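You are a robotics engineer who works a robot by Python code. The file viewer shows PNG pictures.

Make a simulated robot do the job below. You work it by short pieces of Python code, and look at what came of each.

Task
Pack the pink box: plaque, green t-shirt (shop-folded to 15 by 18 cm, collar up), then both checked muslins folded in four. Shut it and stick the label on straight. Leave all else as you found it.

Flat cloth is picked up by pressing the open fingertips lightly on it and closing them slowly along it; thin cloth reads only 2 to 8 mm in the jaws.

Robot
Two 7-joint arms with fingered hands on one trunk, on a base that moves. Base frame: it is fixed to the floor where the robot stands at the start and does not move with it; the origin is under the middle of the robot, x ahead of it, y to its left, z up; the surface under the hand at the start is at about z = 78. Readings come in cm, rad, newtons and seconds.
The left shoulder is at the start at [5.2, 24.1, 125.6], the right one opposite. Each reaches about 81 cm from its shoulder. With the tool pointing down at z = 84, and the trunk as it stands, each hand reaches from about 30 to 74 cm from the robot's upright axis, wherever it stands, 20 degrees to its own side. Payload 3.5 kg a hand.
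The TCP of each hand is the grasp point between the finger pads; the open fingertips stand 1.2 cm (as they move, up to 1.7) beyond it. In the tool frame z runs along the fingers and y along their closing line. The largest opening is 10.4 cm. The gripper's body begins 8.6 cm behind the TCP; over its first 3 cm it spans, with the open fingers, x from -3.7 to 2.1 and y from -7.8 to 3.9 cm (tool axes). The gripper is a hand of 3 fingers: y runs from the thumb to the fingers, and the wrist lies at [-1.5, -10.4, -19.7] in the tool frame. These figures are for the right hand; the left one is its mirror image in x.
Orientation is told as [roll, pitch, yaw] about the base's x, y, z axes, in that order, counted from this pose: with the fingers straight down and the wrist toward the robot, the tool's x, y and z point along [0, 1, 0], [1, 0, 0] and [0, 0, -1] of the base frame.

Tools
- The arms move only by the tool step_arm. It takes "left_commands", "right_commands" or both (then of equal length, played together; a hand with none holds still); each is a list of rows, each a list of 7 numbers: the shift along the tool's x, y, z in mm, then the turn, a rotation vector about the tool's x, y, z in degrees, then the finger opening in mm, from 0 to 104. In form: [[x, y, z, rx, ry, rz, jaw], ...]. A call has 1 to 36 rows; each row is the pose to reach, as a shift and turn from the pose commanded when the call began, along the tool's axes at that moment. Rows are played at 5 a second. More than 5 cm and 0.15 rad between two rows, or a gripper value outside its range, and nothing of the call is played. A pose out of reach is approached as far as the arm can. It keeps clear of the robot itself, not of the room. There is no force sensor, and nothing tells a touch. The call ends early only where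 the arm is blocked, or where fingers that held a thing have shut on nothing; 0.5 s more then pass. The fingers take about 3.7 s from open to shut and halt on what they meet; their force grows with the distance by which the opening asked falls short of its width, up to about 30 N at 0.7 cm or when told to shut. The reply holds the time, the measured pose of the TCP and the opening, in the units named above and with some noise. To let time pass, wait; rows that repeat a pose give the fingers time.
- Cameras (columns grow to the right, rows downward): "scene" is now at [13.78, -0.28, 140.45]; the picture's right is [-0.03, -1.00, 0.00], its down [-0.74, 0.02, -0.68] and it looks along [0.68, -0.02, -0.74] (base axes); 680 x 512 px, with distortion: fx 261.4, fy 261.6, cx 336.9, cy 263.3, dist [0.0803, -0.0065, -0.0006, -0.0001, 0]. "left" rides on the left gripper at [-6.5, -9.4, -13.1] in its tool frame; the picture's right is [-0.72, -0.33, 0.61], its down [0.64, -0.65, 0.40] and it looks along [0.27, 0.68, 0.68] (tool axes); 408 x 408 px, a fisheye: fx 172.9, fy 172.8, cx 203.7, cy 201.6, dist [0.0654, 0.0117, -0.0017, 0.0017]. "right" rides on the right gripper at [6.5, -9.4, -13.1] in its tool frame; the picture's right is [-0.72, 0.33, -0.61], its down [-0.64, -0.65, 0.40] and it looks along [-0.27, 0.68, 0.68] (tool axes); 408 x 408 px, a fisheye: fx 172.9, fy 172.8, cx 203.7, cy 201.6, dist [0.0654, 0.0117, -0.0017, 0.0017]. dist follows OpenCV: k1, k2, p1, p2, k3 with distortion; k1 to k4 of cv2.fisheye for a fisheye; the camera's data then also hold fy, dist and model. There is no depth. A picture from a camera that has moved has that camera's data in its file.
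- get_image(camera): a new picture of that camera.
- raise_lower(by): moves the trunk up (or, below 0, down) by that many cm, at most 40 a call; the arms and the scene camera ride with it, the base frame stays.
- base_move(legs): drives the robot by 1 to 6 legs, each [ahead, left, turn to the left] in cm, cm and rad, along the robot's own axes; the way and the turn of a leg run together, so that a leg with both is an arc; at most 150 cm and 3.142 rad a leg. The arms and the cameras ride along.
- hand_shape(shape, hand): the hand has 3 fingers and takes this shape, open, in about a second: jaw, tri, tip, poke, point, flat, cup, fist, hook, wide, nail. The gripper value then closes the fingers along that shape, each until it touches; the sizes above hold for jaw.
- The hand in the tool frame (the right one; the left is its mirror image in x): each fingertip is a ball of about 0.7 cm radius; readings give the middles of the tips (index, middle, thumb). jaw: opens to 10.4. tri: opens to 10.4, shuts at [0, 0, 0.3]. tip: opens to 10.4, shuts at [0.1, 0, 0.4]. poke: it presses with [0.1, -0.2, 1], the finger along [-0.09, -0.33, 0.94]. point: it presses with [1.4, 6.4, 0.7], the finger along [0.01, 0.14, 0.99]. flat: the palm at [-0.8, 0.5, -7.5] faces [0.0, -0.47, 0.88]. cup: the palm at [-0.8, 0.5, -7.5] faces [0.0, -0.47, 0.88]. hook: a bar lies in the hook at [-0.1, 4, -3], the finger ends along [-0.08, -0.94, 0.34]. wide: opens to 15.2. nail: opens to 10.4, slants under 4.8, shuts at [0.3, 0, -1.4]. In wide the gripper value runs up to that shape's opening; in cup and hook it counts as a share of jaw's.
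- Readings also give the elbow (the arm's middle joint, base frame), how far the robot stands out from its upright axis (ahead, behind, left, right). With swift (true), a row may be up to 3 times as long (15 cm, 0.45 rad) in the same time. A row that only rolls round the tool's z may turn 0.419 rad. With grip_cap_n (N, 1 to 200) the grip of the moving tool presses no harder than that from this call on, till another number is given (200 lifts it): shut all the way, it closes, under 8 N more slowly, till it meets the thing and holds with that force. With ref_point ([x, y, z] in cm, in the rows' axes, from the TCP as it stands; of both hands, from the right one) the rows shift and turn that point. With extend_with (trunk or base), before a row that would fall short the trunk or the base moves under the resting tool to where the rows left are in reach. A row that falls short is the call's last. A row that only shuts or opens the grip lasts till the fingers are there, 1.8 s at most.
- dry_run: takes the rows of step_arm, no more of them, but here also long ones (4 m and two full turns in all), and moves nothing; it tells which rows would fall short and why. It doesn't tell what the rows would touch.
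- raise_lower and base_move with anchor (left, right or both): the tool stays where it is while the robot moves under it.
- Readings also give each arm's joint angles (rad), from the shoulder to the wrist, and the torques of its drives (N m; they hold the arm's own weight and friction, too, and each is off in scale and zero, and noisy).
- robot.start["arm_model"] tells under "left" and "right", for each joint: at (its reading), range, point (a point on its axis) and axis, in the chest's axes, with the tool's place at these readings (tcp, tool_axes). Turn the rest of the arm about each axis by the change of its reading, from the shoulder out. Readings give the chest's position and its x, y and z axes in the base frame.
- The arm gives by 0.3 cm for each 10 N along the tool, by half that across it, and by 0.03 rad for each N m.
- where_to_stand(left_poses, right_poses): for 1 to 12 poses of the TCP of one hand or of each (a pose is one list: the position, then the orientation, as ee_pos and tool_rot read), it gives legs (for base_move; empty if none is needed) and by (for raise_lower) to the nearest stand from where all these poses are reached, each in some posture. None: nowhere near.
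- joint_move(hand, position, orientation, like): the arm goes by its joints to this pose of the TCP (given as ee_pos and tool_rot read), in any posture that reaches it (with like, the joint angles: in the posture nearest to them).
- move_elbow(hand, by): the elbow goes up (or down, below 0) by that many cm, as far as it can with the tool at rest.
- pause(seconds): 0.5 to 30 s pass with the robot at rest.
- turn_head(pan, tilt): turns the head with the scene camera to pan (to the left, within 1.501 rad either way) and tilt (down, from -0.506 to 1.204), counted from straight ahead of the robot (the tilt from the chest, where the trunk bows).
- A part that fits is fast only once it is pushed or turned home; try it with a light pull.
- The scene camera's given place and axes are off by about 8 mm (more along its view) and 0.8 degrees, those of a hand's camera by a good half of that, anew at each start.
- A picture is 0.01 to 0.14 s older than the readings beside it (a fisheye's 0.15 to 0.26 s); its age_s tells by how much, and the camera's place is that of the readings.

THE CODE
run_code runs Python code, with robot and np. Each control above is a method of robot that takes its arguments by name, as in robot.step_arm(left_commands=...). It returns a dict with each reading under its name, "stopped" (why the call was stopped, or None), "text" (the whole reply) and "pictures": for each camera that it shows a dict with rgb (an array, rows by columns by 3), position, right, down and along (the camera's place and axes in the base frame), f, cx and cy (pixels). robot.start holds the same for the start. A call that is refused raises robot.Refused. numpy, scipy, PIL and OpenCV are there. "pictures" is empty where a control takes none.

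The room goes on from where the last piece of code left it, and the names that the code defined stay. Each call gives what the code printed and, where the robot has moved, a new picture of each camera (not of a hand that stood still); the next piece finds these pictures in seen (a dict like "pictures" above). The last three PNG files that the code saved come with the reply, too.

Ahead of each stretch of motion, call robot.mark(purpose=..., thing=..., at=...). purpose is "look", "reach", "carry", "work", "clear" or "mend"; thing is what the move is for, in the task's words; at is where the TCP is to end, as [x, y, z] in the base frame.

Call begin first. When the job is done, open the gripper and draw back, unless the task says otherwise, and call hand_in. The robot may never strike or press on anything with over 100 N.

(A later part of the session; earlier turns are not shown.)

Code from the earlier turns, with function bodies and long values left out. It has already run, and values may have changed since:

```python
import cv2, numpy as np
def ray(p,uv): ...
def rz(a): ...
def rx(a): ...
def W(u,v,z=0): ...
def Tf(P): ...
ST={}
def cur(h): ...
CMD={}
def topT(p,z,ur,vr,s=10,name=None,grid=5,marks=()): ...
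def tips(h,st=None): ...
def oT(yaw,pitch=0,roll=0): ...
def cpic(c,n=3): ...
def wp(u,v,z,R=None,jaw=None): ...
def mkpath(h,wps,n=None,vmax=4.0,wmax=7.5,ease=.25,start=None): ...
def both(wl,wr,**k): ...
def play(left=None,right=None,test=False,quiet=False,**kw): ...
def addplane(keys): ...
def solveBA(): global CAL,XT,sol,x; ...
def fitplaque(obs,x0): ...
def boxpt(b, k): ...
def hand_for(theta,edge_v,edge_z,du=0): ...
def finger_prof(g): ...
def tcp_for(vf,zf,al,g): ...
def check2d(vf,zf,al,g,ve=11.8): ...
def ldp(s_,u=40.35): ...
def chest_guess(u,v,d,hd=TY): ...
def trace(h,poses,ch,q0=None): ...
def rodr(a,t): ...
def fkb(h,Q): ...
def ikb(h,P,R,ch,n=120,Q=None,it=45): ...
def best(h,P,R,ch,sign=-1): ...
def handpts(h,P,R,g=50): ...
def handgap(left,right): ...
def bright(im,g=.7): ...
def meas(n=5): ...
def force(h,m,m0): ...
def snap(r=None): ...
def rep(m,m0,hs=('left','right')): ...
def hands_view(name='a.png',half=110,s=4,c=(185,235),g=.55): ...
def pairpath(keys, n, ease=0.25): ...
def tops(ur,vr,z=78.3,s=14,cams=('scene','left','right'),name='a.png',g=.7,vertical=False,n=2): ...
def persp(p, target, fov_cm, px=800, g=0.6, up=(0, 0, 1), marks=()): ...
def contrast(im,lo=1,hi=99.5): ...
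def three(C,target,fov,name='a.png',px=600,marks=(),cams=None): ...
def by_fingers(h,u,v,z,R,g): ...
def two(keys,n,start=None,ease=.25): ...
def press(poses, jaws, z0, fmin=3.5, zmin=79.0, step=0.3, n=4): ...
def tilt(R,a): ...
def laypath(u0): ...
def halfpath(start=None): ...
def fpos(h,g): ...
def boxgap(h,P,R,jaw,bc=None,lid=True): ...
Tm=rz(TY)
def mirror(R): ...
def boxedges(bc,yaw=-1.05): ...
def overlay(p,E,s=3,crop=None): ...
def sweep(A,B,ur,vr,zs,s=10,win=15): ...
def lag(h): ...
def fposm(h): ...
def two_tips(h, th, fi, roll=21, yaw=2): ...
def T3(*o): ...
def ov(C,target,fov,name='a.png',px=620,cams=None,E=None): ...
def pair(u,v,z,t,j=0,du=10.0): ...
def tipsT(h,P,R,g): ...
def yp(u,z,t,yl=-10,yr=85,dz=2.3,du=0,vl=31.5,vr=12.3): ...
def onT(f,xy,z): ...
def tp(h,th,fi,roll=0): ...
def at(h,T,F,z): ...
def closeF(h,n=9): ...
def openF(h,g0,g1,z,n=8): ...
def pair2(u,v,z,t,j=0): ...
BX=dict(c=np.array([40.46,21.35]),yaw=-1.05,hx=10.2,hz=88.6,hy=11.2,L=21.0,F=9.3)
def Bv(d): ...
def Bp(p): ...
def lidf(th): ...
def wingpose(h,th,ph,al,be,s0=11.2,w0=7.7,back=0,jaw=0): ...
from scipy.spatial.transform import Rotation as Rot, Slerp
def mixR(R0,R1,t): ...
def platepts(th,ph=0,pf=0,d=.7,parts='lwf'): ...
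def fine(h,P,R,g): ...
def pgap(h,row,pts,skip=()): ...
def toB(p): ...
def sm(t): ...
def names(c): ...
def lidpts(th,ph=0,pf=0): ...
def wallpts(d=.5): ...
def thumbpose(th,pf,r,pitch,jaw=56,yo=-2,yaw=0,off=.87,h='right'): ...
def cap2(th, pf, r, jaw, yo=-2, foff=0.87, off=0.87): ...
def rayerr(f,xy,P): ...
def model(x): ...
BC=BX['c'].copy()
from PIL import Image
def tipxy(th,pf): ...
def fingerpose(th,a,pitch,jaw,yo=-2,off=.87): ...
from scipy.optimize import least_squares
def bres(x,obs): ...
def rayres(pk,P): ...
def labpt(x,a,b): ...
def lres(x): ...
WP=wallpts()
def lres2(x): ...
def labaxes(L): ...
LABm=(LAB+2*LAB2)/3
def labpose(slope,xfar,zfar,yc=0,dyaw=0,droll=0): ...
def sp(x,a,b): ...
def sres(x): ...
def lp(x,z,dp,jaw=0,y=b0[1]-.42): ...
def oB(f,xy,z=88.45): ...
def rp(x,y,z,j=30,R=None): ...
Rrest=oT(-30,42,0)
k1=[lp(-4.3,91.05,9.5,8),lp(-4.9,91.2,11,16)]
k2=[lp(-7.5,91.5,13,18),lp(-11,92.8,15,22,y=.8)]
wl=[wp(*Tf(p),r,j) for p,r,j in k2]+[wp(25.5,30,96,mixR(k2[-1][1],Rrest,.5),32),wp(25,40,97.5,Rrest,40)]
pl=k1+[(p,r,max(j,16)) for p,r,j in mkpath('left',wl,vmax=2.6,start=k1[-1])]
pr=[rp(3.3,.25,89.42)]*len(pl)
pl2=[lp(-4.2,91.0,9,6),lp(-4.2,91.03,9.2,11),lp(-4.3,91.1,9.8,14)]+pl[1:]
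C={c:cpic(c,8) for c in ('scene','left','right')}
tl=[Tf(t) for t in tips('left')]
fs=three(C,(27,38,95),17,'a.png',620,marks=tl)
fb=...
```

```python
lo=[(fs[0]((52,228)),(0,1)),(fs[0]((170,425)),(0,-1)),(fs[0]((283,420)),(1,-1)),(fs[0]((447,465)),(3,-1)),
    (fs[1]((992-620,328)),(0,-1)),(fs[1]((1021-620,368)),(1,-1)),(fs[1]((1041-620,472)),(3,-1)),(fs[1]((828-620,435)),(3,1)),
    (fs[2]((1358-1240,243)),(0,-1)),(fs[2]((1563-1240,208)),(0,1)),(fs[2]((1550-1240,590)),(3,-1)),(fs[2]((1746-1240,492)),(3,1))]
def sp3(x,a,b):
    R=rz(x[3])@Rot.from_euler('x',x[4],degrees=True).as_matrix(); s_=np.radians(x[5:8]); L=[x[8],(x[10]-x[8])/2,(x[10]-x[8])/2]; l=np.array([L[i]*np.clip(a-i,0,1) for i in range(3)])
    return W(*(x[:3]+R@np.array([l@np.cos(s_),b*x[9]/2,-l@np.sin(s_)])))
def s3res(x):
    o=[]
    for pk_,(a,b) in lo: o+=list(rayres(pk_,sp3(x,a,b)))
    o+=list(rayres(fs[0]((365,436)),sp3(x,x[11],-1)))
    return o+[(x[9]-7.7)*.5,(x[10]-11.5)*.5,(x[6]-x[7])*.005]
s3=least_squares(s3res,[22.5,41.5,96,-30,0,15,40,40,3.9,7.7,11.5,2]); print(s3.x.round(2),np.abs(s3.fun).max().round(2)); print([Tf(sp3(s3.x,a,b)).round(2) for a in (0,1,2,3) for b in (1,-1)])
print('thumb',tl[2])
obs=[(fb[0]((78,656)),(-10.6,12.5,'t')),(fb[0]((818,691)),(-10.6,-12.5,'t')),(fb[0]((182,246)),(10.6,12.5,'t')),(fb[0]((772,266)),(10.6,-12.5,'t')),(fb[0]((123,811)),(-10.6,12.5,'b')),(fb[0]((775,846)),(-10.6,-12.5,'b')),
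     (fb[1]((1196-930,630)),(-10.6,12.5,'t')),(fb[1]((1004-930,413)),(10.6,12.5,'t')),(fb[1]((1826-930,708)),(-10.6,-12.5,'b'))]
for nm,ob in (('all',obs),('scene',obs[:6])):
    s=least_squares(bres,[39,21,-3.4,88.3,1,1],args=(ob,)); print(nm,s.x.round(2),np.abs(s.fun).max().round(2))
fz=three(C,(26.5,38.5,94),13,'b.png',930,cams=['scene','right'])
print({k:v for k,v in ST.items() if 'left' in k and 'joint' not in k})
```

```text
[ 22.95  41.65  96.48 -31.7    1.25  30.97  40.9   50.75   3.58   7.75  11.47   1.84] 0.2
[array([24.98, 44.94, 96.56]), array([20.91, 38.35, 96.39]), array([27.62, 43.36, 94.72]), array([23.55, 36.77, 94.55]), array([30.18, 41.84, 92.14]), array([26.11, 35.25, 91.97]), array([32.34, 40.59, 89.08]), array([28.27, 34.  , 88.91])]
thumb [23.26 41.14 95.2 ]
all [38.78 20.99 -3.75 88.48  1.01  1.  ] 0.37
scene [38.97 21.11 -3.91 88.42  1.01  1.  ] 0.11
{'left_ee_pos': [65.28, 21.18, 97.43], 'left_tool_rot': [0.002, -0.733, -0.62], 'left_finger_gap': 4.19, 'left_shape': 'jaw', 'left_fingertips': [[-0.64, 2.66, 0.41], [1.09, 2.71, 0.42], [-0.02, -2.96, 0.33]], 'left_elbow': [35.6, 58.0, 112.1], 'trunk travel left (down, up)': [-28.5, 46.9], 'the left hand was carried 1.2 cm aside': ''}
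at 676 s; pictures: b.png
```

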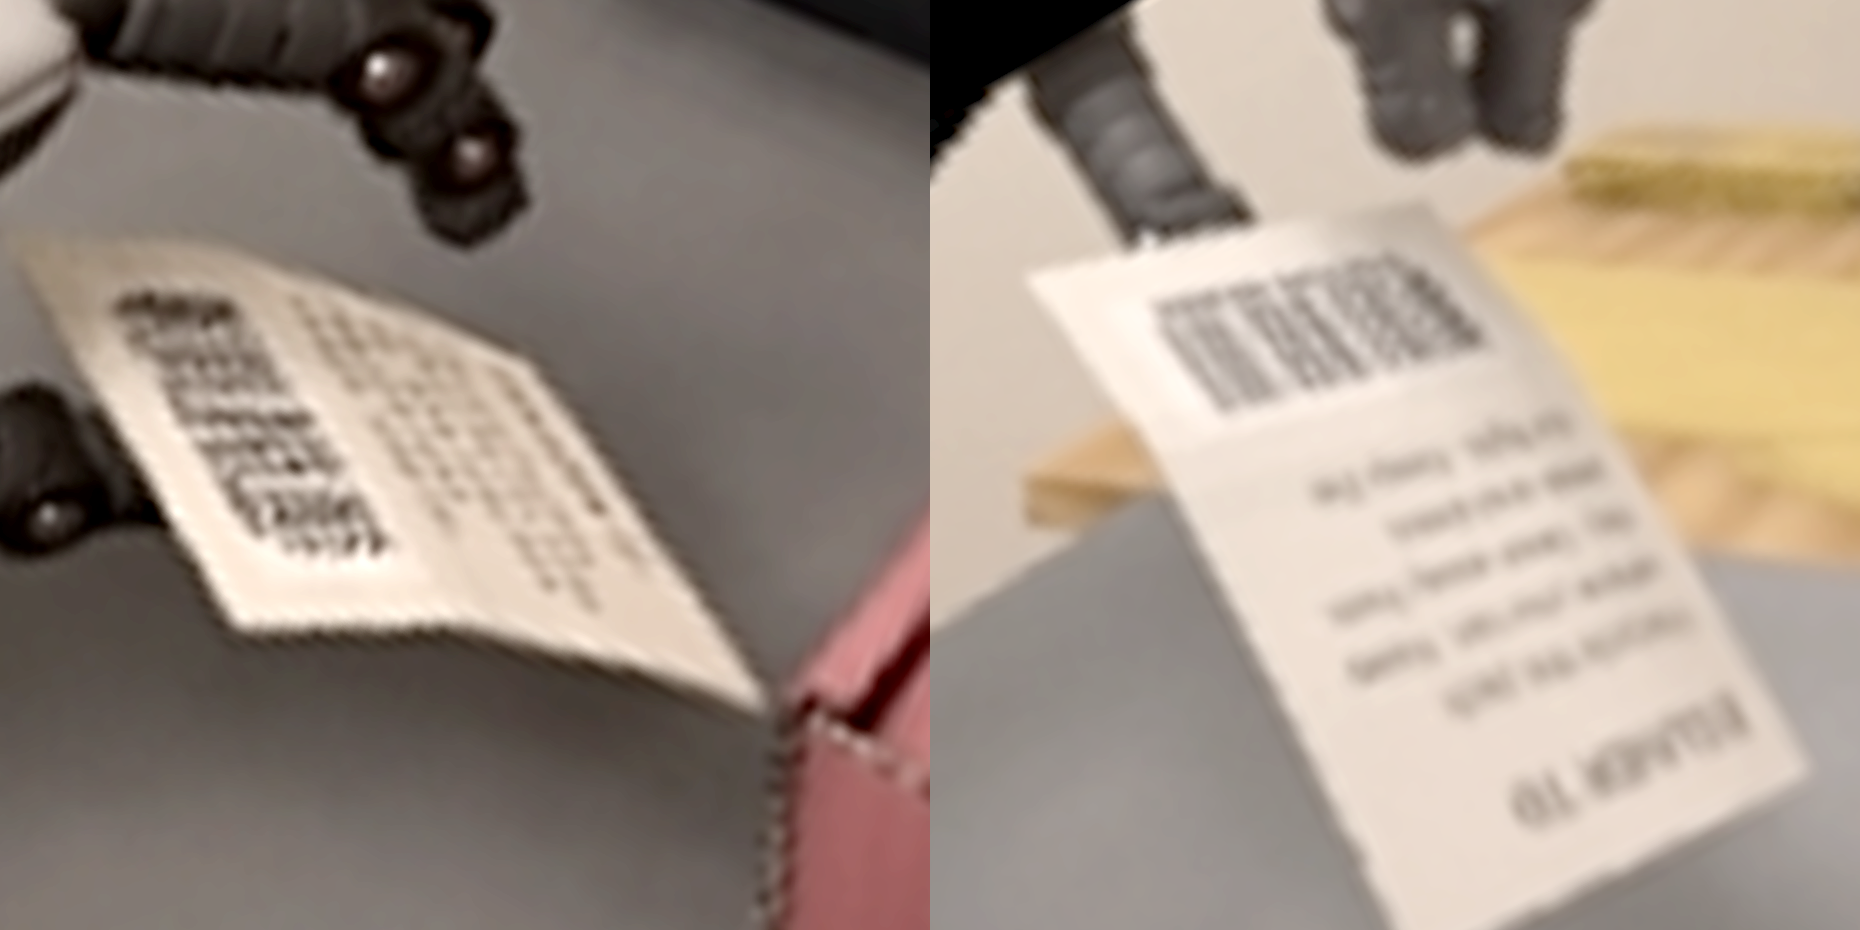

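```python
BX['c']=np.array([38.92,21.08]); BX['yaw']=-3.85; BC[:]=BX['c']; WP=wallpts()
PLc,RLc=cur('left'); th0=np.array([0,-2.96,.33])
LT=np.array([(sp3(s3.x,a,b)-PLc)@RLc for a in (0,1,2,3) for b in (1,-1)])-th0
def labj(j):
    return LT@Rot.from_euler('x',-.45*(j-42),degrees=True).as_matrix().T+np.array([0,-(j/20+.86),.33])
print(labj(42).round(2)); print(labj(0).round(2)); print(LABm.round(2))
def axesL(L):
    lo=(L[2]+L[3]-L[0]-L[1]); lo/=np.linalg.norm(lo); la=(L[0]+L[2]+L[6]-L[1]-L[3]-L[7]); la/=np.linalg.norm(la); lo-=la*(la@lo); lo/=np.linalg.norm(lo); return np.c_[lo,la,np.cross(lo,la)]
def labpose2(L,sig,idx,x,z,yc=0,dyaw=0):
    A=Tm@rz(BX['yaw']+dyaw)@Rot.from_euler('y',sig,degrees=True).as_matrix(); R=A@axesL(L).T
    return Bp((x,yc,z))-R@((L[idx]+L[idx+1])/2),R
J2=15
Pp0,Rp0=labpose2(labj(J2),22,6,5.7,90.0); print(toB(Tf(Pp0)),(Tm.T@Rp0).round(2))
Rl0=CMD['left'][1]
wl=[wp(25.6,39,100,mixR(Rl0,Rp0,.25),38),wp(29,31,99.5,mixR(Rl0,Rp0,.7),24),wp(34,23.5,97.8,Rp0,J2),wp(*Tf(Pp0),Rp0,J2)]
Rpr=oT(80,2,0)
wr=[wp(43.2,21,92.5,Rpr,30),wp(43.6,19.5,95.5,Rpr,30)]
pl=mkpath('left',wl,vmax=2.2); pr=mkpath('right',wr,n=8); pr=pr+[pr[-1]]*(len(pl)-8)
print(len(pl),[pgap('left',r,WP)[0] for r in pl]); print([float(round(min((r[0]+labj(r[2])@r[1].T)[:,2]),1)) for r in pl]); print(handgap(pl,pr))
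print([toB(Tf((r[0]+labj(r[2])@r[1].T)[7])) for r in pl])
play(left=pl,right=pr,test=True)
```

```text
[[ 4.14 -2.37 -0.96]
 [-3.61 -2.63 -0.98]
 [ 4.09 -1.32  2.47]
 [-3.65 -1.58  2.45]
 [ 4.06 -0.83  6.38]
 [-3.68 -1.09  6.36]
 [ 4.06 -1.02 10.33]
 [-3.69 -1.28 10.3 ]]
[[ 4.14  0.12 -0.69]
 [-3.61 -0.12 -0.8 ]
 [ 4.09 -0.    2.89]
 [-3.65 -0.24  2.78]
 [ 4.06 -0.81  6.75]
 [-3.68 -1.05  6.64]
 [ 4.06 -2.26 10.42]
 [-3.69 -2.5  10.31]]
[[ 3.57  0.55 -1.31]
 [-4.05  0.24 -1.13]
 [-3.67 -2.36 10.01]
 [ 3.95 -2.06  9.83]]
[-2.76 -0.23 96.47] [[ 0.04  0.45  0.89]
 [ 1.    0.   -0.05]
 [-0.02  0.89 -0.45]]
15 [10.7, 11.0, 11.4, 10.4, 9.5, 9.1, 8.8, 8.6, 8.3, 7.9, 7.4, 7.0, 6.5, 6.2, 6.1]
[89.3, 90.2, 91.7, 92.1, 92.1, 92.2, 92.3, 92.2, 92.1, 91.8, 91.5, 91.0, 90.5, 90.1, 90.0]
[19.2 19.  18.6 17.2 15.5 14.1 12.7 11.1  9.4  7.7  6.2  4.9  4.2  3.8  3.7]
[array([-11.3 ,  11.99,  89.25]), array([-10.8 ,  11.87,  90.2 ]), array([-9.77, 11.53, 91.7 ]), array([-8.09, 10.21, 92.05]), array([-6.61,  8.48, 92.15]), array([-5.21,  6.75, 92.21]), array([-3.74,  5.1 , 92.26]), array([-2.23,  3.5 , 92.23]), array([-0.68,  1.96, 92.07]), array([ 0.92,  0.5 , 91.83]), array([ 2.56, -0.89, 91.51]), array([ 3.98, -2.21, 91.04]), array([ 4.93, -3.15, 90.49]), array([ 5.51, -3.7 , 90.12]), array([ 5.7 , -3.87, 90.  ])]
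15 rows: left hand would fall short: row 3, 4 (row 3: joint 4 at its end (1 is at the shoulder); short by 0.6 cm and 0.035 rad; another posture of the arm reaches the last pose; with extend_with the robot looks for a place from which the rows are in reach)
at 676 s; pictures: scene
```

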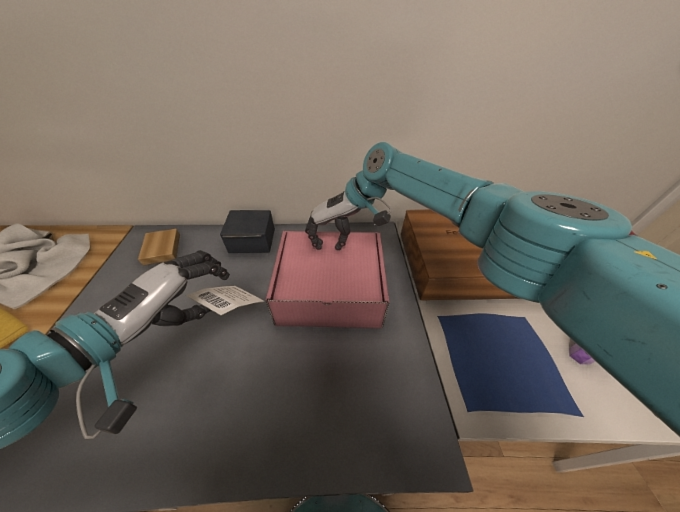

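```python
wl=[wp(25.7,39,98.3,mixR(Rl0,Rp0,.35),41),wp(29,31.5,98.6,mixR(Rl0,Rp0,.8),28),wp(34,23.5,97.6,Rp0,J2),wp(*Tf(Pp0),Rp0,J2)]
pl=mkpath('left',wl,n=18); pr=mkpath('right',wr,n=8); pr=pr+[pr[-1]]*(len(pl)-8)
print([float(round(min((r[0]+labj(r[2])@r[1].T)[:,2]),1)) for r in pl]); print(handgap(pl,pr))
print([toB(Tf((r[0]+labj(r[2])@r[1].T)[7])) for r in pl[:5]])
import io,contextlib
buf=io.StringIO()
with contextlib.redirect_stdout(buf): play(left=pl,right=pr,test=True)
print(buf.getvalue())
if 'every row is in reach' in buf.getvalue():
    robot.mark(purpose='mend',thing='label',at=list(map(float,pl[-1][0])))
    play(left=pl,right=pr)
    C={c:cpic(c,8) for c in ('scene','left','right')}
    PLc,RLc=cur('left'); mk=[Tf(PLc+RLc@q) for q in labj(J2)]
    fs=three(C,(40,21,92.5),17,'a.png',620,marks=mk)
    fb=three(C,(39,21,88),36,'b.png',930,cams=['scene','right'])
```

```text
[89.0, 89.2, 89.5, 89.9, 90.4, 90.8, 91.1, 91.4, 91.6, 91.8, 91.8, 91.6, 91.4, 91.2, 90.8, 90.4, 90.1, 90.0]
[19.2 19.  18.8 18.5 18.2 17.9 16.7 15.2 13.5 11.8 10.2  8.5  7.   5.7  4.7  4.1  3.8  3.7]
[array([-11.39,  12.03,  88.99]), array([-11.15,  12.05,  89.19]), array([-10.7 ,  12.02,  89.5 ]), array([-9.99, 11.9 , 89.93]), array([-9.03, 11.65, 90.41])]
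18 rows: every row is in reach

t 679.8 stopped None base [19.9, 5.85, -0.105] chest [24.57, 5.53, 119.1]
left T [36.19 21.17 96.47] err [ 0.03  0.14 -0.  ] rpyT [ -3.3 -62.9   0.3] gap 1.74 q [0.56, 0.206, -1.075, 1.806, -1.166, -1.086, 1.417] elb [ 2. 48. 92.]
right T [43.65 19.46 95.55] err [ 0.05 -0.04  0.05] rpyT [ 0.  -1.9 79.9] gap 2.89 q [1.627, 0.101, -1.527, 0.649, 2.049, -1.107, -1.0] elb [ 18.  -4. 116.]
at 682 s; pictures: scene, right, left, a.png, b.png
```

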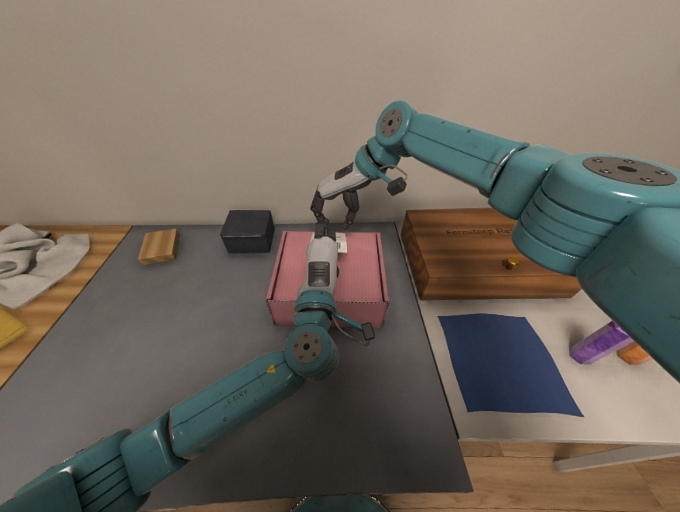

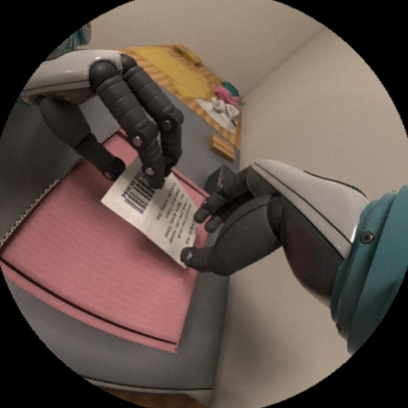

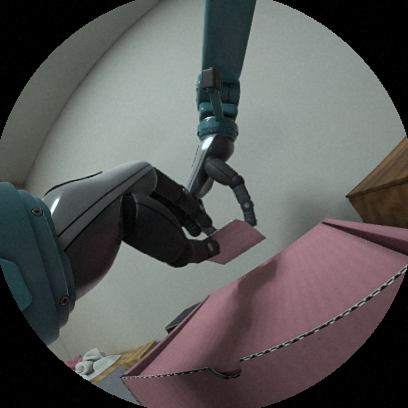

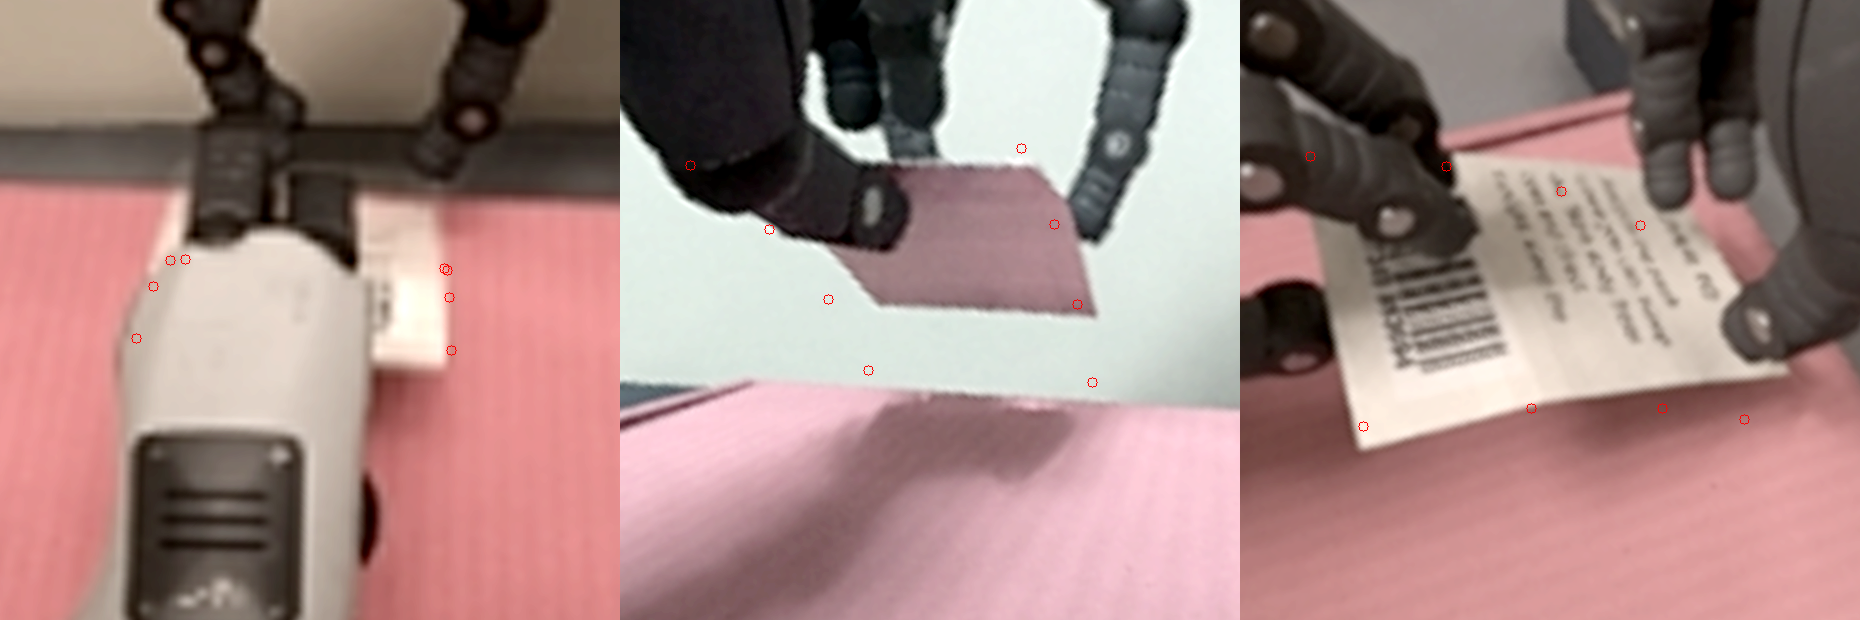

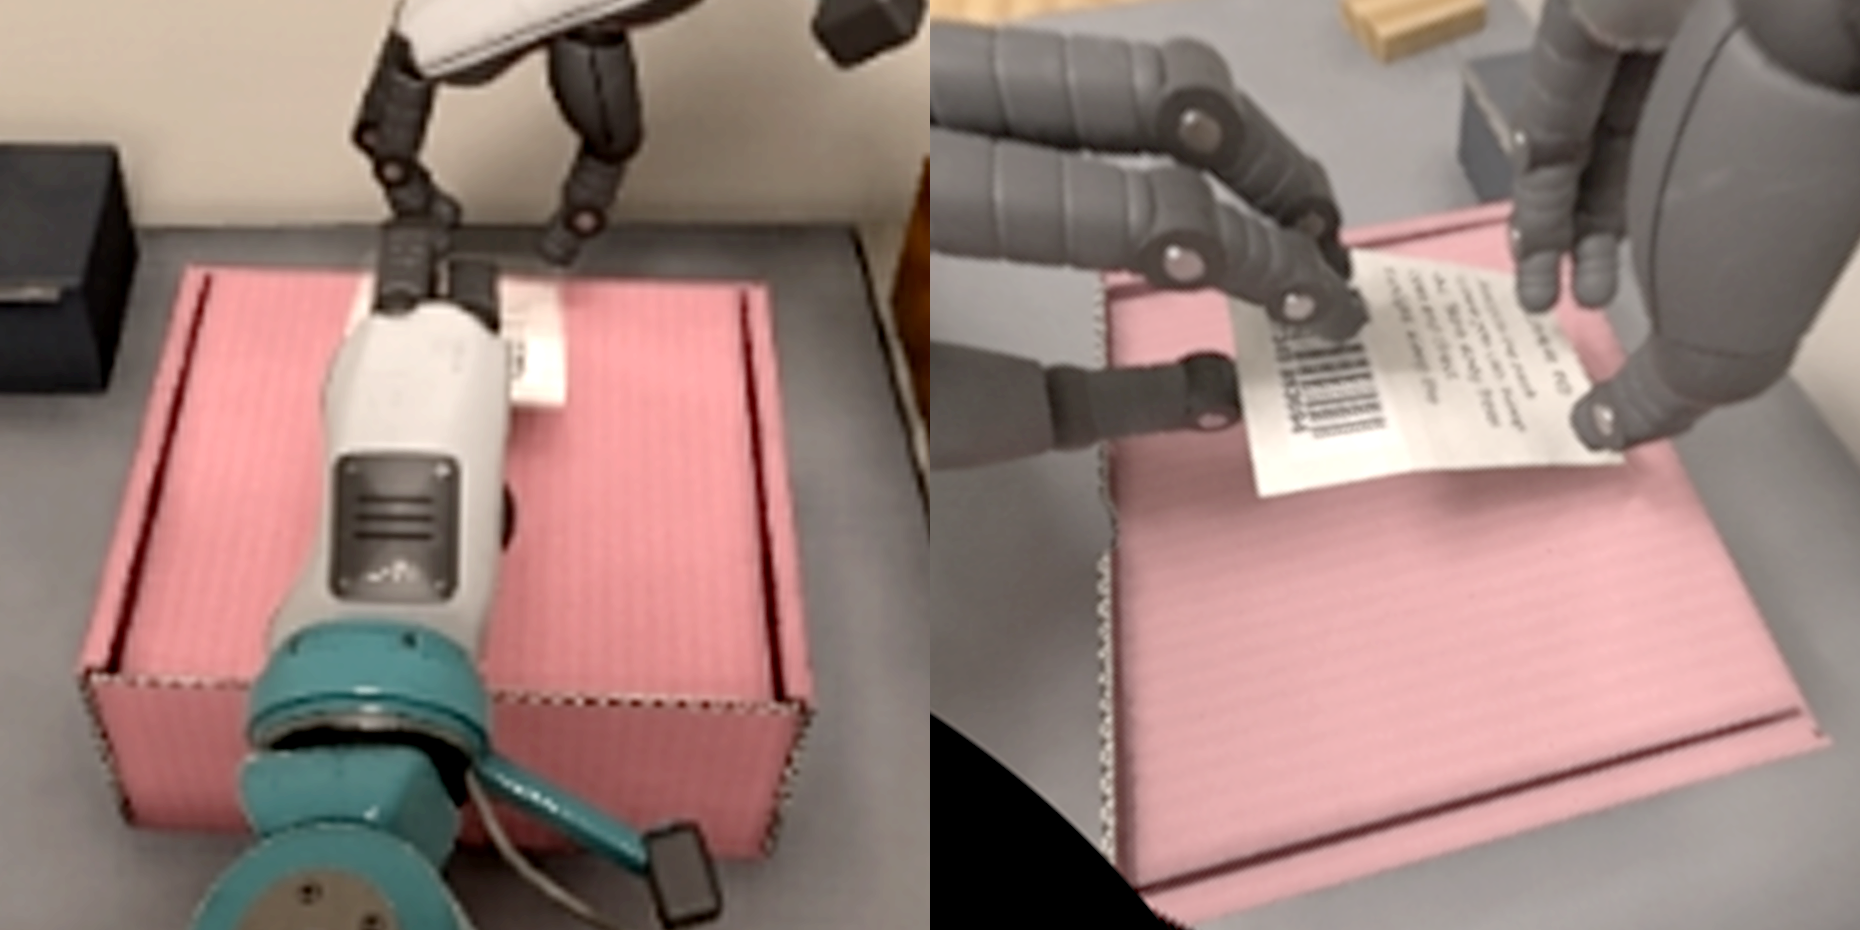

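```python
lo=[(fs[0]((447,368)),(0,-1)),(fs[1]((1035-620,165)),(0,-1)),(fs[2]((1360-1240,450)),(0,-1)),(fs[1]((1070-620,203)),(1,-1)),(fs[2]((1535-1240,404)),(1,-1)),(fs[1]((1097-620,317)),(2,-1)),(fs[2]((1790-1240,375)),(2,-1)),(fs[1]((878-620,305)),(2,1))]
def sres(x):
    o=[]
    for pk_,(a,b) in lo: o+=list(rayres(pk_,sp(x,a,b)))
    o+=list(rayres(fs[1]((865-620,162)),sp(x,0,x[10])))+list(rayres(fs[1]((830-620,246)),sp(x,x[11],1)))+list(rayres(fs[2]((1460-1240,153)),sp(x,x[12],1)))+list(rayres(fs[2]((1640-1240,168)),sp(x,x[13],1)))+list(rayres(fs[2]((1317-1240,228)),sp(x,0,x[14])))+list(rayres(fs[2]((1695-1240,225)),sp(x,2,x[15])))
    return o+[(x[8]-7.7)*.5,(x[9]-11.5)*.5]
s=least_squares(sres,[-4,0,95.8,0,0,15,30,3.8,7.8,11.5,0,1.4,1.1,1.9,.3,.5]); print(s.x.round(2),np.abs(s.fun).max().round(2)); print([toB(Tf(sp(s.x,a,b))) for a in (0,1,2) for b in (1,-1)])
print([toB(Tf(t)) for t in tips('left')],toB(Tf(cur('left')[0])))
obs=[(fb[0]((83,672)),(-10.6,12.5,'t')),(fb[0]((813,707)),(-10.6,-12.5,'t')),(fb[0]((186,265)),(10.6,12.5,'t')),(fb[0]((769,286)),(10.6,-12.5,'t')),(fb[0]((124,825)),(-10.6,12.5,'b')),(fb[0]((770,858)),(-10.6,-12.5,'b')),(fb[1]((1832-930,742)),(10.6,-12.5,'t'))]
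sb=least_squares(bres,[39,21,-3.4,88.3,1,1],args=(obs,)); print(sb.x.round(2),np.abs(sb.fun).max().round(2))
a,b=oB(fb[1],(1160-930,884),88.5),oB(fb[1],(1790-930,715),88.5); print('lid edge R',a,b,np.degrees(np.arctan2(b[1]-a[1],b[0]-a[0])))
a,b=oB(fb[1],(1104-930,320),88.5),oB(fb[1],(1112-930,830),88.5); print('front',a,b,np.degrees(np.arctan2(b[0]-a[0],a[1]-b[1])))
```

```text
[-4.11 -0.15 95.86  0.29  2.41  7.4  25.01  3.62  7.64 11.36 -0.09  1.42  1.05  1.84  0.48  0.45] 0.3
[array([-4.13,  3.67, 96.02]), array([-4.09, -3.96, 95.7 ]), array([-0.54,  3.71, 95.56]), array([-0.5 , -3.93, 95.23]), array([ 6.48,  3.88, 92.28]), array([ 6.52, -3.75, 91.96])]
[array([-2.08, -0.7 , 97.44]), array([-1.97,  1.03, 97.53]), array([-3.1 , -0.26, 95.59])] [-2.73 -0.09 96.47]
[39.07 21.11 -4.05 88.32  1.01  1.  ] 0.16
lid edge R [ -9.29 -11.5   88.5 ] [  9.93 -11.64  88.5 ] -0.4173396082319892
front [-10.56   9.4   88.5 ] [-10.56  -9.89  88.5 ] 0.0
at 682 s; pictures: none, as the robot has not moved
```

```python
from scipy.ndimage import map_coordinates, gaussian_filter
fs=three(C,(40,21,92.5),17,'a.png',620)
img=np.array(Image.open('a.png').convert('RGB')).astype(float)
def edgefit(img,p0,p1,ch=1,w=10,n=25):
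    p0,p1=np.array(p0,float),np.array(p1,float); d=(p1-p0)/np.linalg.norm(p1-p0); nn=np.array([-d[1],d[0]]); g=gaussian_filter(img[...,ch],1.5); o=[]
    for t in np.linspace(0,1,n):
        c=p0+(p1-p0)*t; ss=np.arange(-w,w+.1,.5); v=map_coordinates(g,[c[1]+nn[1]*ss,c[0]+nn[0]*ss],order=1); gr=np.abs(np.gradient(v)); k=gr>gr.max()*.6; o.append((ss[k]*gr[k]).sum()/gr[k].sum())
    k=np.polyfit(np.linspace(0,1,n),o,1); return p0+nn*k[1],p1+nn*(k[0]+k[1]),np.std(o-np.polyval(k,np.linspace(0,1,n))).round(2)
def plane(f,e,off):
    a=np.ravel(ray(*f((e[0][0]-off,e[0][1])))); b=np.ravel(ray(*f((e[1][0]-off,e[1][1])))); n=np.cross(a,b); return n/np.linalg.norm(n)
def latdir(n1,n2):
    d=(Tm@rz(BX['yaw'])).T@np.cross(n1,n2); d*=np.sign(d[1]); return np.degrees([np.arctan2(-d[0],d[1]),np.arctan2(d[2],d[1])]).round(2)
eLf=edgefit(img,(890,306),(1085,316)); eLn=edgefit(img,(945,163),(1025,165)); eRn=edgefit(img,(1320,240),(1356,435)); eLb=edgefit(img,(770,382),(1220,405))
print(eLf,eLn,eRn,eLb)
print('label far(L)+near(R)',latdir(plane(fs[1],eLf,620),plane(fs[2],eRn,1240)))
print('label near(L)+near(R)',latdir(plane(fs[1],eLn,620),plane(fs[2],eRn,1240)))
print('box',latdir(plane(fs[1],eLb,620),plane(fb[1],((1104,320),(1112,830)),930)))
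fz=three(C,(36.2,21,95.8),8,'b.png',620,marks=[Tf(t) for t in tips('left')])
```

```text
(array([890.05, 304.94]), array([1085.05,  315.1 ]), np.float64(0.53)) (array([944.99, 163.51]), array([1024.99,  165.51]), np.float64(0.42)) (array([1313.79,  241.15]), array([1354.9,  435.2]), np.float64(1.31)) (array([770.12, 379.67]), array([1219.78,  409.23]), np.float64(1.23))
label far(L)+near(R) [0.81 1.55]
label near(L)+near(R) [0.53 3.58]
box [-0.04  0.09]
at 682 s; pictures: a.png, b.png
```

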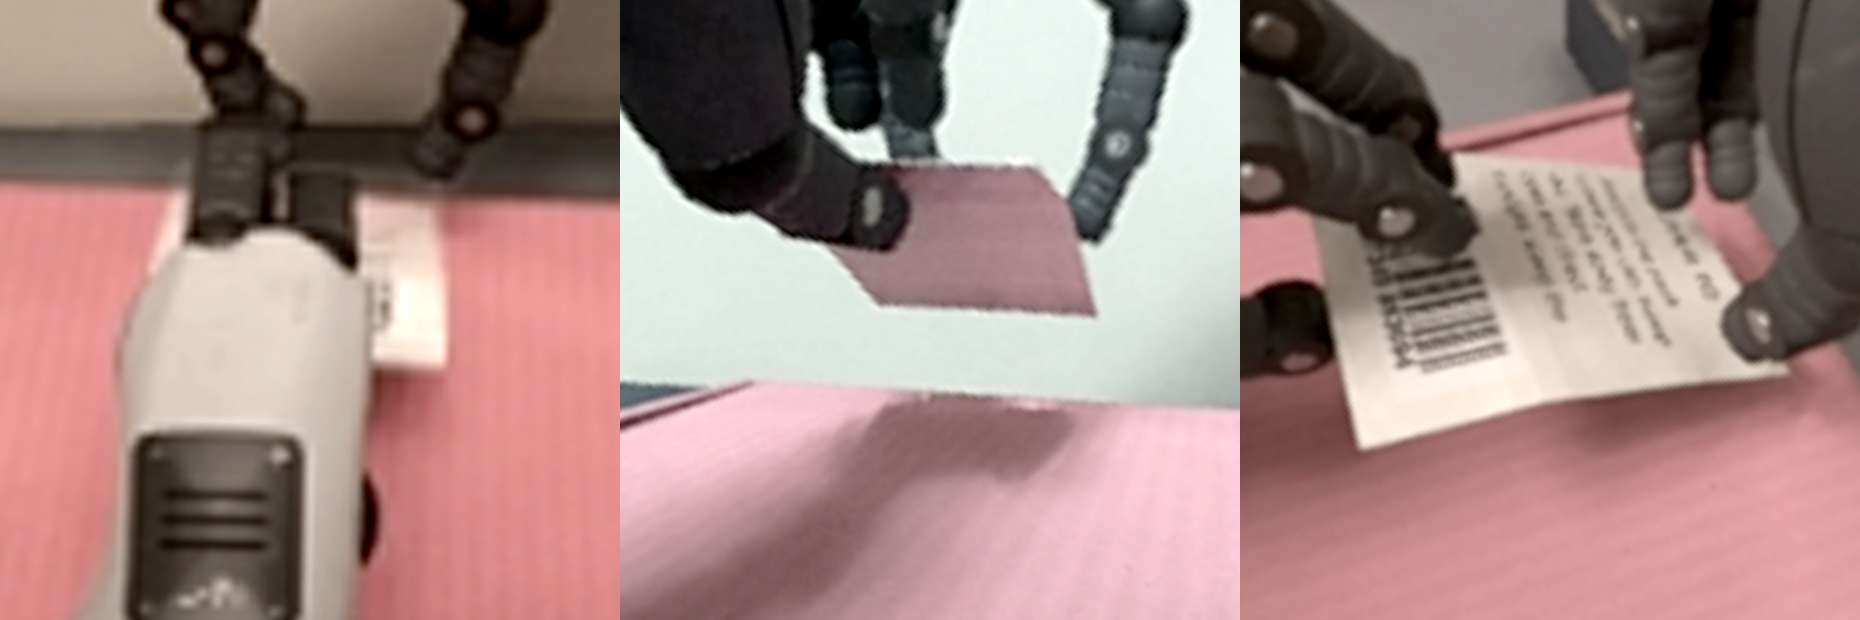

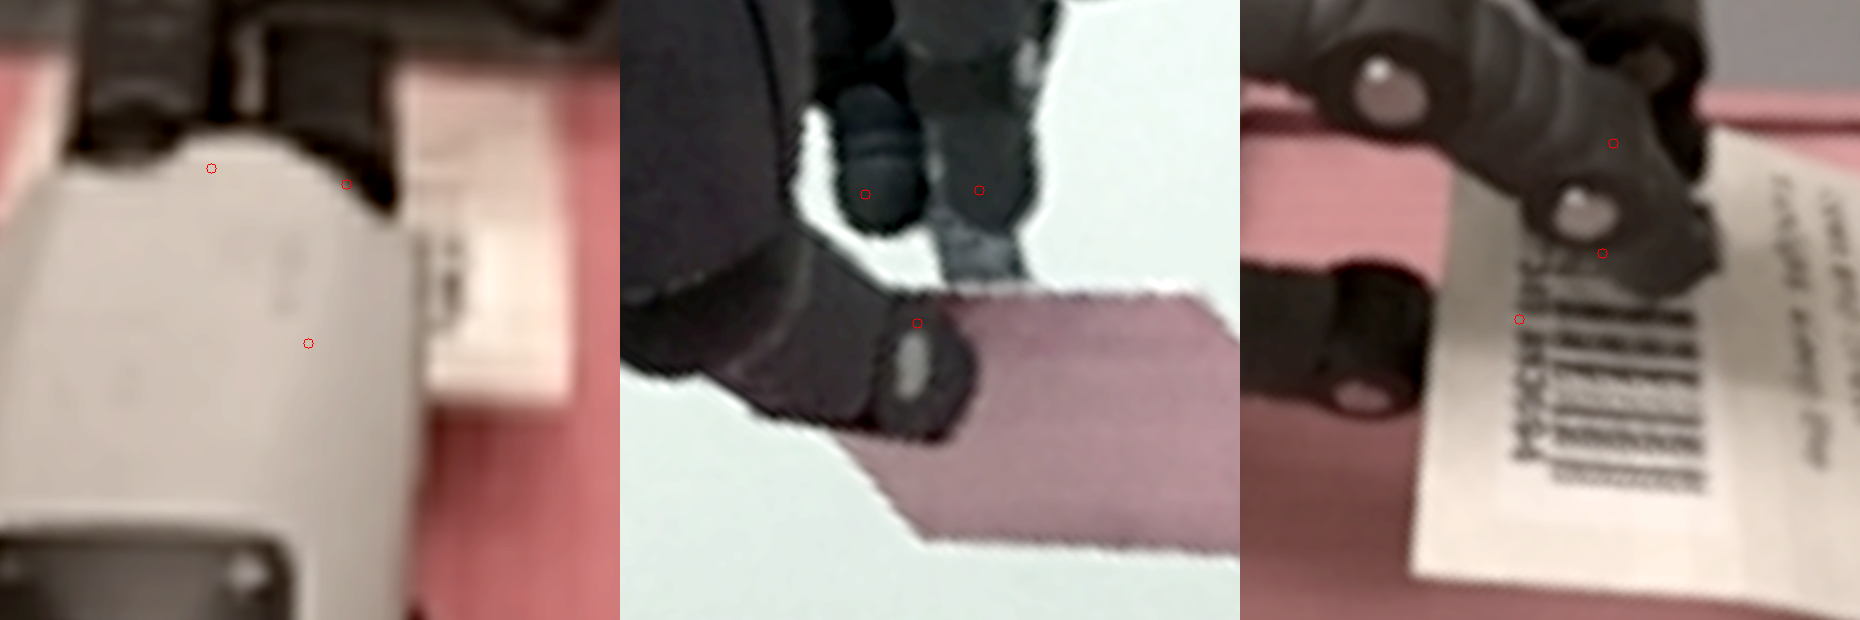

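```python
AB=Tm@rz(BX['yaw']); Pq,Rq=CMD['left']
Rq1=AB@Rot.from_euler('zx',[-.6,-1.8],degrees=True).as_matrix()@AB.T@Rq
tc=np.array([0,-1.6,.33]); tb=toB(Tf(Pq+Rq@tc)); print(tb)
def lt(x,z,sig,jaw=15,y=tb[1]+.05):
    R=AB@Rot.from_euler('y',sig-8,degrees=True).as_matrix()@AB.T@Rq1
    return (Bp((x,y,z))-R@np.array([0,-(jaw/20+.85),.33]),R,jaw)
key=[lt(-3.9,93.0,8),lt(-4.05,91.5,8.5),lt(-4.55,90.4,18),lt(-4.75,89.5,30)]
wl=[wp(*Tf(p),r,15) for p,r,j in key]
wr=[wp(*Tf(Bp((4.2,-.6,94.5))),Rpr,34),wp(*Tf(Bp((3.7,0,91.8))),Rpr,36)]
D=both(wl,wr,n=16)
print([toB(Tf(r[0]+r[1]@tc)) for r in D['left']]); print(handgap(D['left'],D['right'])); print([pgap('left',r,WP)[0] for r in D['left']])
a,rr=fine('left',*key[-1]); print([(toB(Tf(p)),r) for p,r in zip(a[10:15],rr[10:15])])
for xc in (1,-.6,-1): print(xc,handgap([key[-1]],[rp(xc,0,89.4,36)]),pgap('left',key[-1],fine('right',*rp(xc,0,89.4,36))[0]))
print(handgap([lt(-4.5,89.7,48)],[rp(1.8,0,89.4,36)]),handgap([lt(-4.5,89.7,48)],[rp(1,0,89.4,36)]))
buf=io.StringIO()
with contextlib.redirect_stdout(buf): play(**D,test=True)
print(buf.getvalue())
if 'every row is in reach' in buf.getvalue() and handgap(D['left'],D['right']).min()>1.5:
    robot.mark(purpose='mend',thing='label',at=list(map(float,D['left'][-1][0])))
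    play(**D)
    C={c:cpic(c,8) for c in ('scene','left','right')}
    mk=[Tf(Bp((x,y,88.5))) for x in (5.5,-6) for y in (3.85,-3.85)]
    fs=three(C,(39,21,89.5),18,'a.png',620,marks=mk)
    t1=topT(C['right'],88.5,(26,52),(6,36),s=30,name='b.png',grid=100)
```

```text
[-3.18 -0.28 94.9 ]
[array([-3.26, -0.27, 94.76]), array([-3.47, -0.25, 94.34]), array([-3.76, -0.23, 93.62]), array([-3.95, -0.23, 92.54]), array([-4.07, -0.23, 91.42]), array([-4.22, -0.23, 91.03]), array([-4.36, -0.23, 90.77]), array([-4.48, -0.23, 90.57]), array([-4.56, -0.23, 90.38]), array([-4.62, -0.23, 90.16]), array([-4.67, -0.23, 89.97]), array([-4.71, -0.23, 89.79]), array([-4.74, -0.23, 89.65]), array([-4.75, -0.23, 89.56]), array([-4.75, -0.23, 89.52]), array([-4.75, -0.23, 89.5 ])]
[3.8 4.  4.3 4.2 4.2 4.2 4.2 4.2 4.1 4.  3.9 3.9 3.8 3.8 3.7 3.7]
[6.0, 5.5, 4.8, 3.7, 2.7, 2.5, 2.4, 2.5, 2.5, 2.5, 2.5, 2.6, 2.6, 2.7, 2.7, 2.7]
[(array([-4.66, -0.22, 89.62]), np.float64(0.72)), (array([-5.77, -0.24, 89.98]), np.float64(0.8)), (array([-7.68, -0.26, 90.83]), np.float64(0.95)), (array([-9.71, -0.27, 92.25]), np.float64(1.3)), (array([-11.52,  -0.24,  93.99]), np.float64(1.6))]
1 [0.6] (3.2, 5)
-0.6 [-0.7] (2.1, 5)
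-1 [-1.1] (1.8, 7)
[-0.3] [-0.9]
16 rows: every row is in reach

t 684.9 stopped None base [19.9, 5.85, -0.105] chest [24.57, 5.53, 119.08]
left T [35.19 21.31 90.82] err [0.03 0.12 0.02] rpyT [ -3.9 -41.1   0.6] gap 1.48 q [0.545, 0.176, -0.995, 1.866, -0.723, -1.187, 1.148] elb [ 1. 48. 92.]
right T [42.66 20.77 91.81] err [ 0.05 -0.06  0.01] rpyT [ 0.  -1.9 79.9] gap 3.43 q [1.559, 0.096, -1.531, 0.693, 2.007, -1.031, -0.984] elb [ 18.  -3. 114.]
at 685 s; pictures: scene, right, left, a.png, b.png
```

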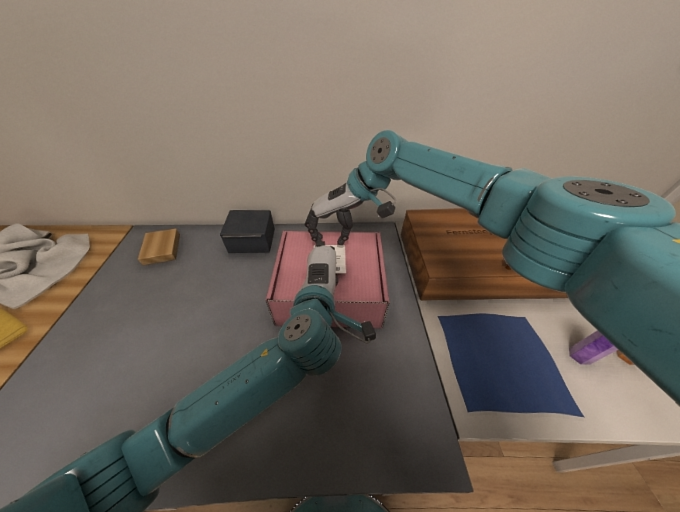

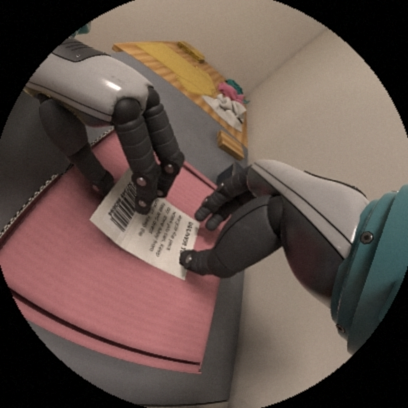

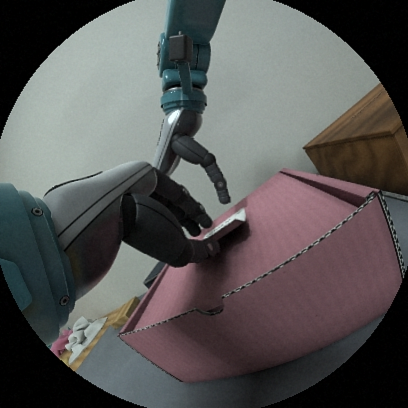

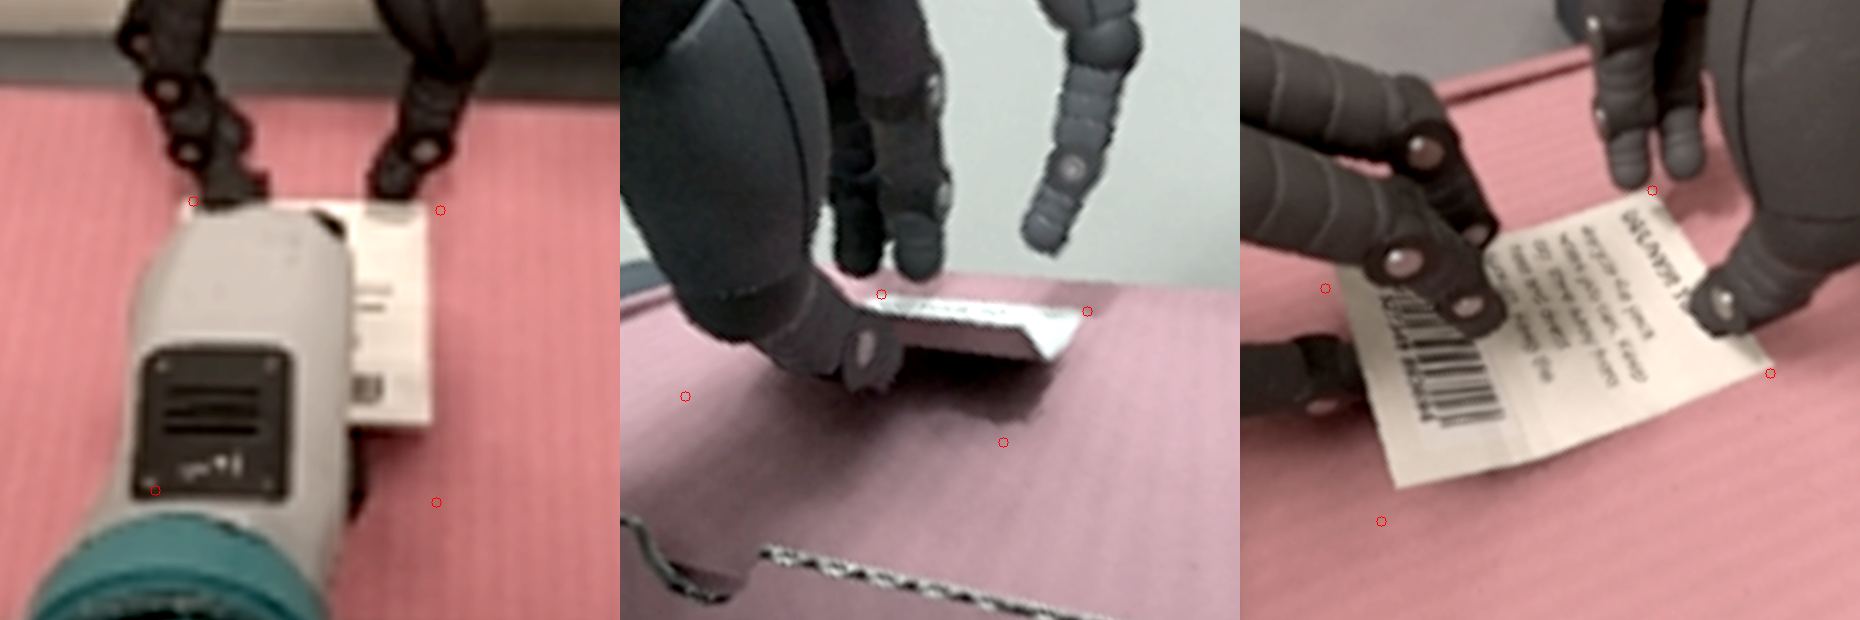

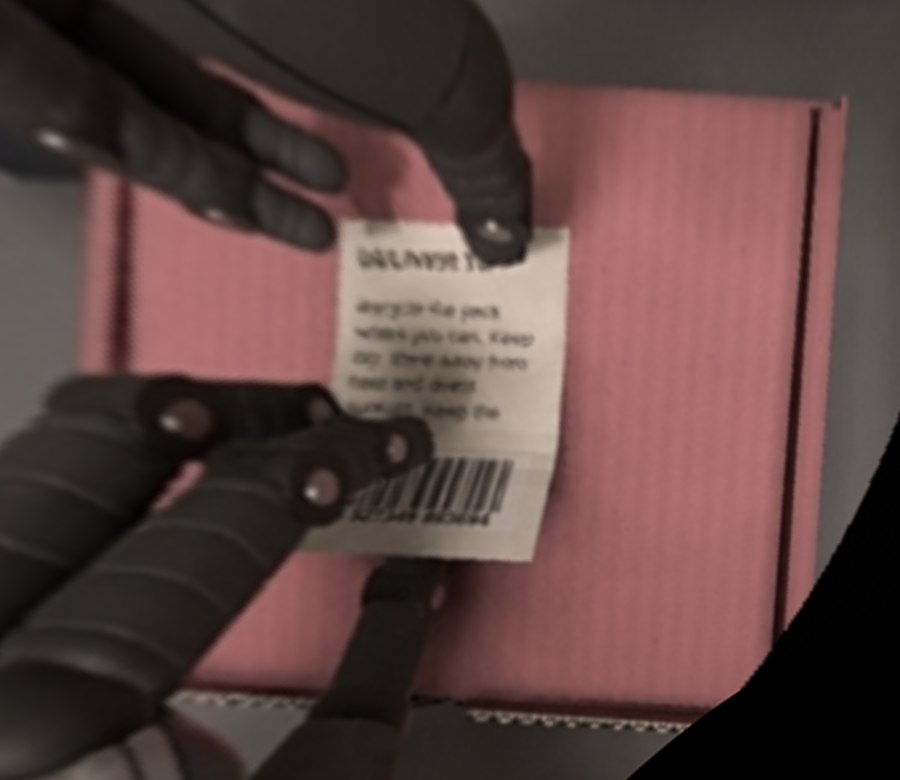

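```python
zc=lambda x:89.63+.048*(x-3.5)
def dab(x,f=9,y=0,j=36,n=2): return [rp(x,y,zc(x)+.15,j)]+[rp(x,y,zc(x)-.033*f,j)]*n
pr=[rp(3.75,0,91.2,36),rp(3.8,0,90.4,36)]+dab(3.8)+[rp(3.7,0,zc(3.7)+.45,36),rp(2.3,0,zc(2.3)+.8,36),rp(1.3,0,zc(1.3)+.6,36)]+dab(1.1)
robot.mark(purpose='work',thing='label',at=list(map(float,pr[-1][0])))
play(right=pr)
print(lag('right'),[toB(Tf(t)) for t in tips('right')])
C={c:cpic(c,6) for c in ('scene','left','right')}
fs=three(C,(38,21,89.5),15,'a.png',620)
```

```text
t 687.4 stopped None base [19.9, 5.85, -0.105] chest [24.54, 5.54, 119.16]
right T [40.07 21.02 89.54] err [0.05 0.01 0.32] rpyT [ 0.  -1.8 79.8] gap 3.56 q [1.536, 0.192, -1.607, 0.923, 1.981, -0.913, -0.869] elb [ 17.  -6. 114.]
0.3222000000000236 [array([ 0.79,  2.59, 89.18]), array([ 2.47,  2.38, 89.2 ]), array([ 0.74, -2.53, 89.15])]
at 687 s; pictures: scene, right, a.png
```

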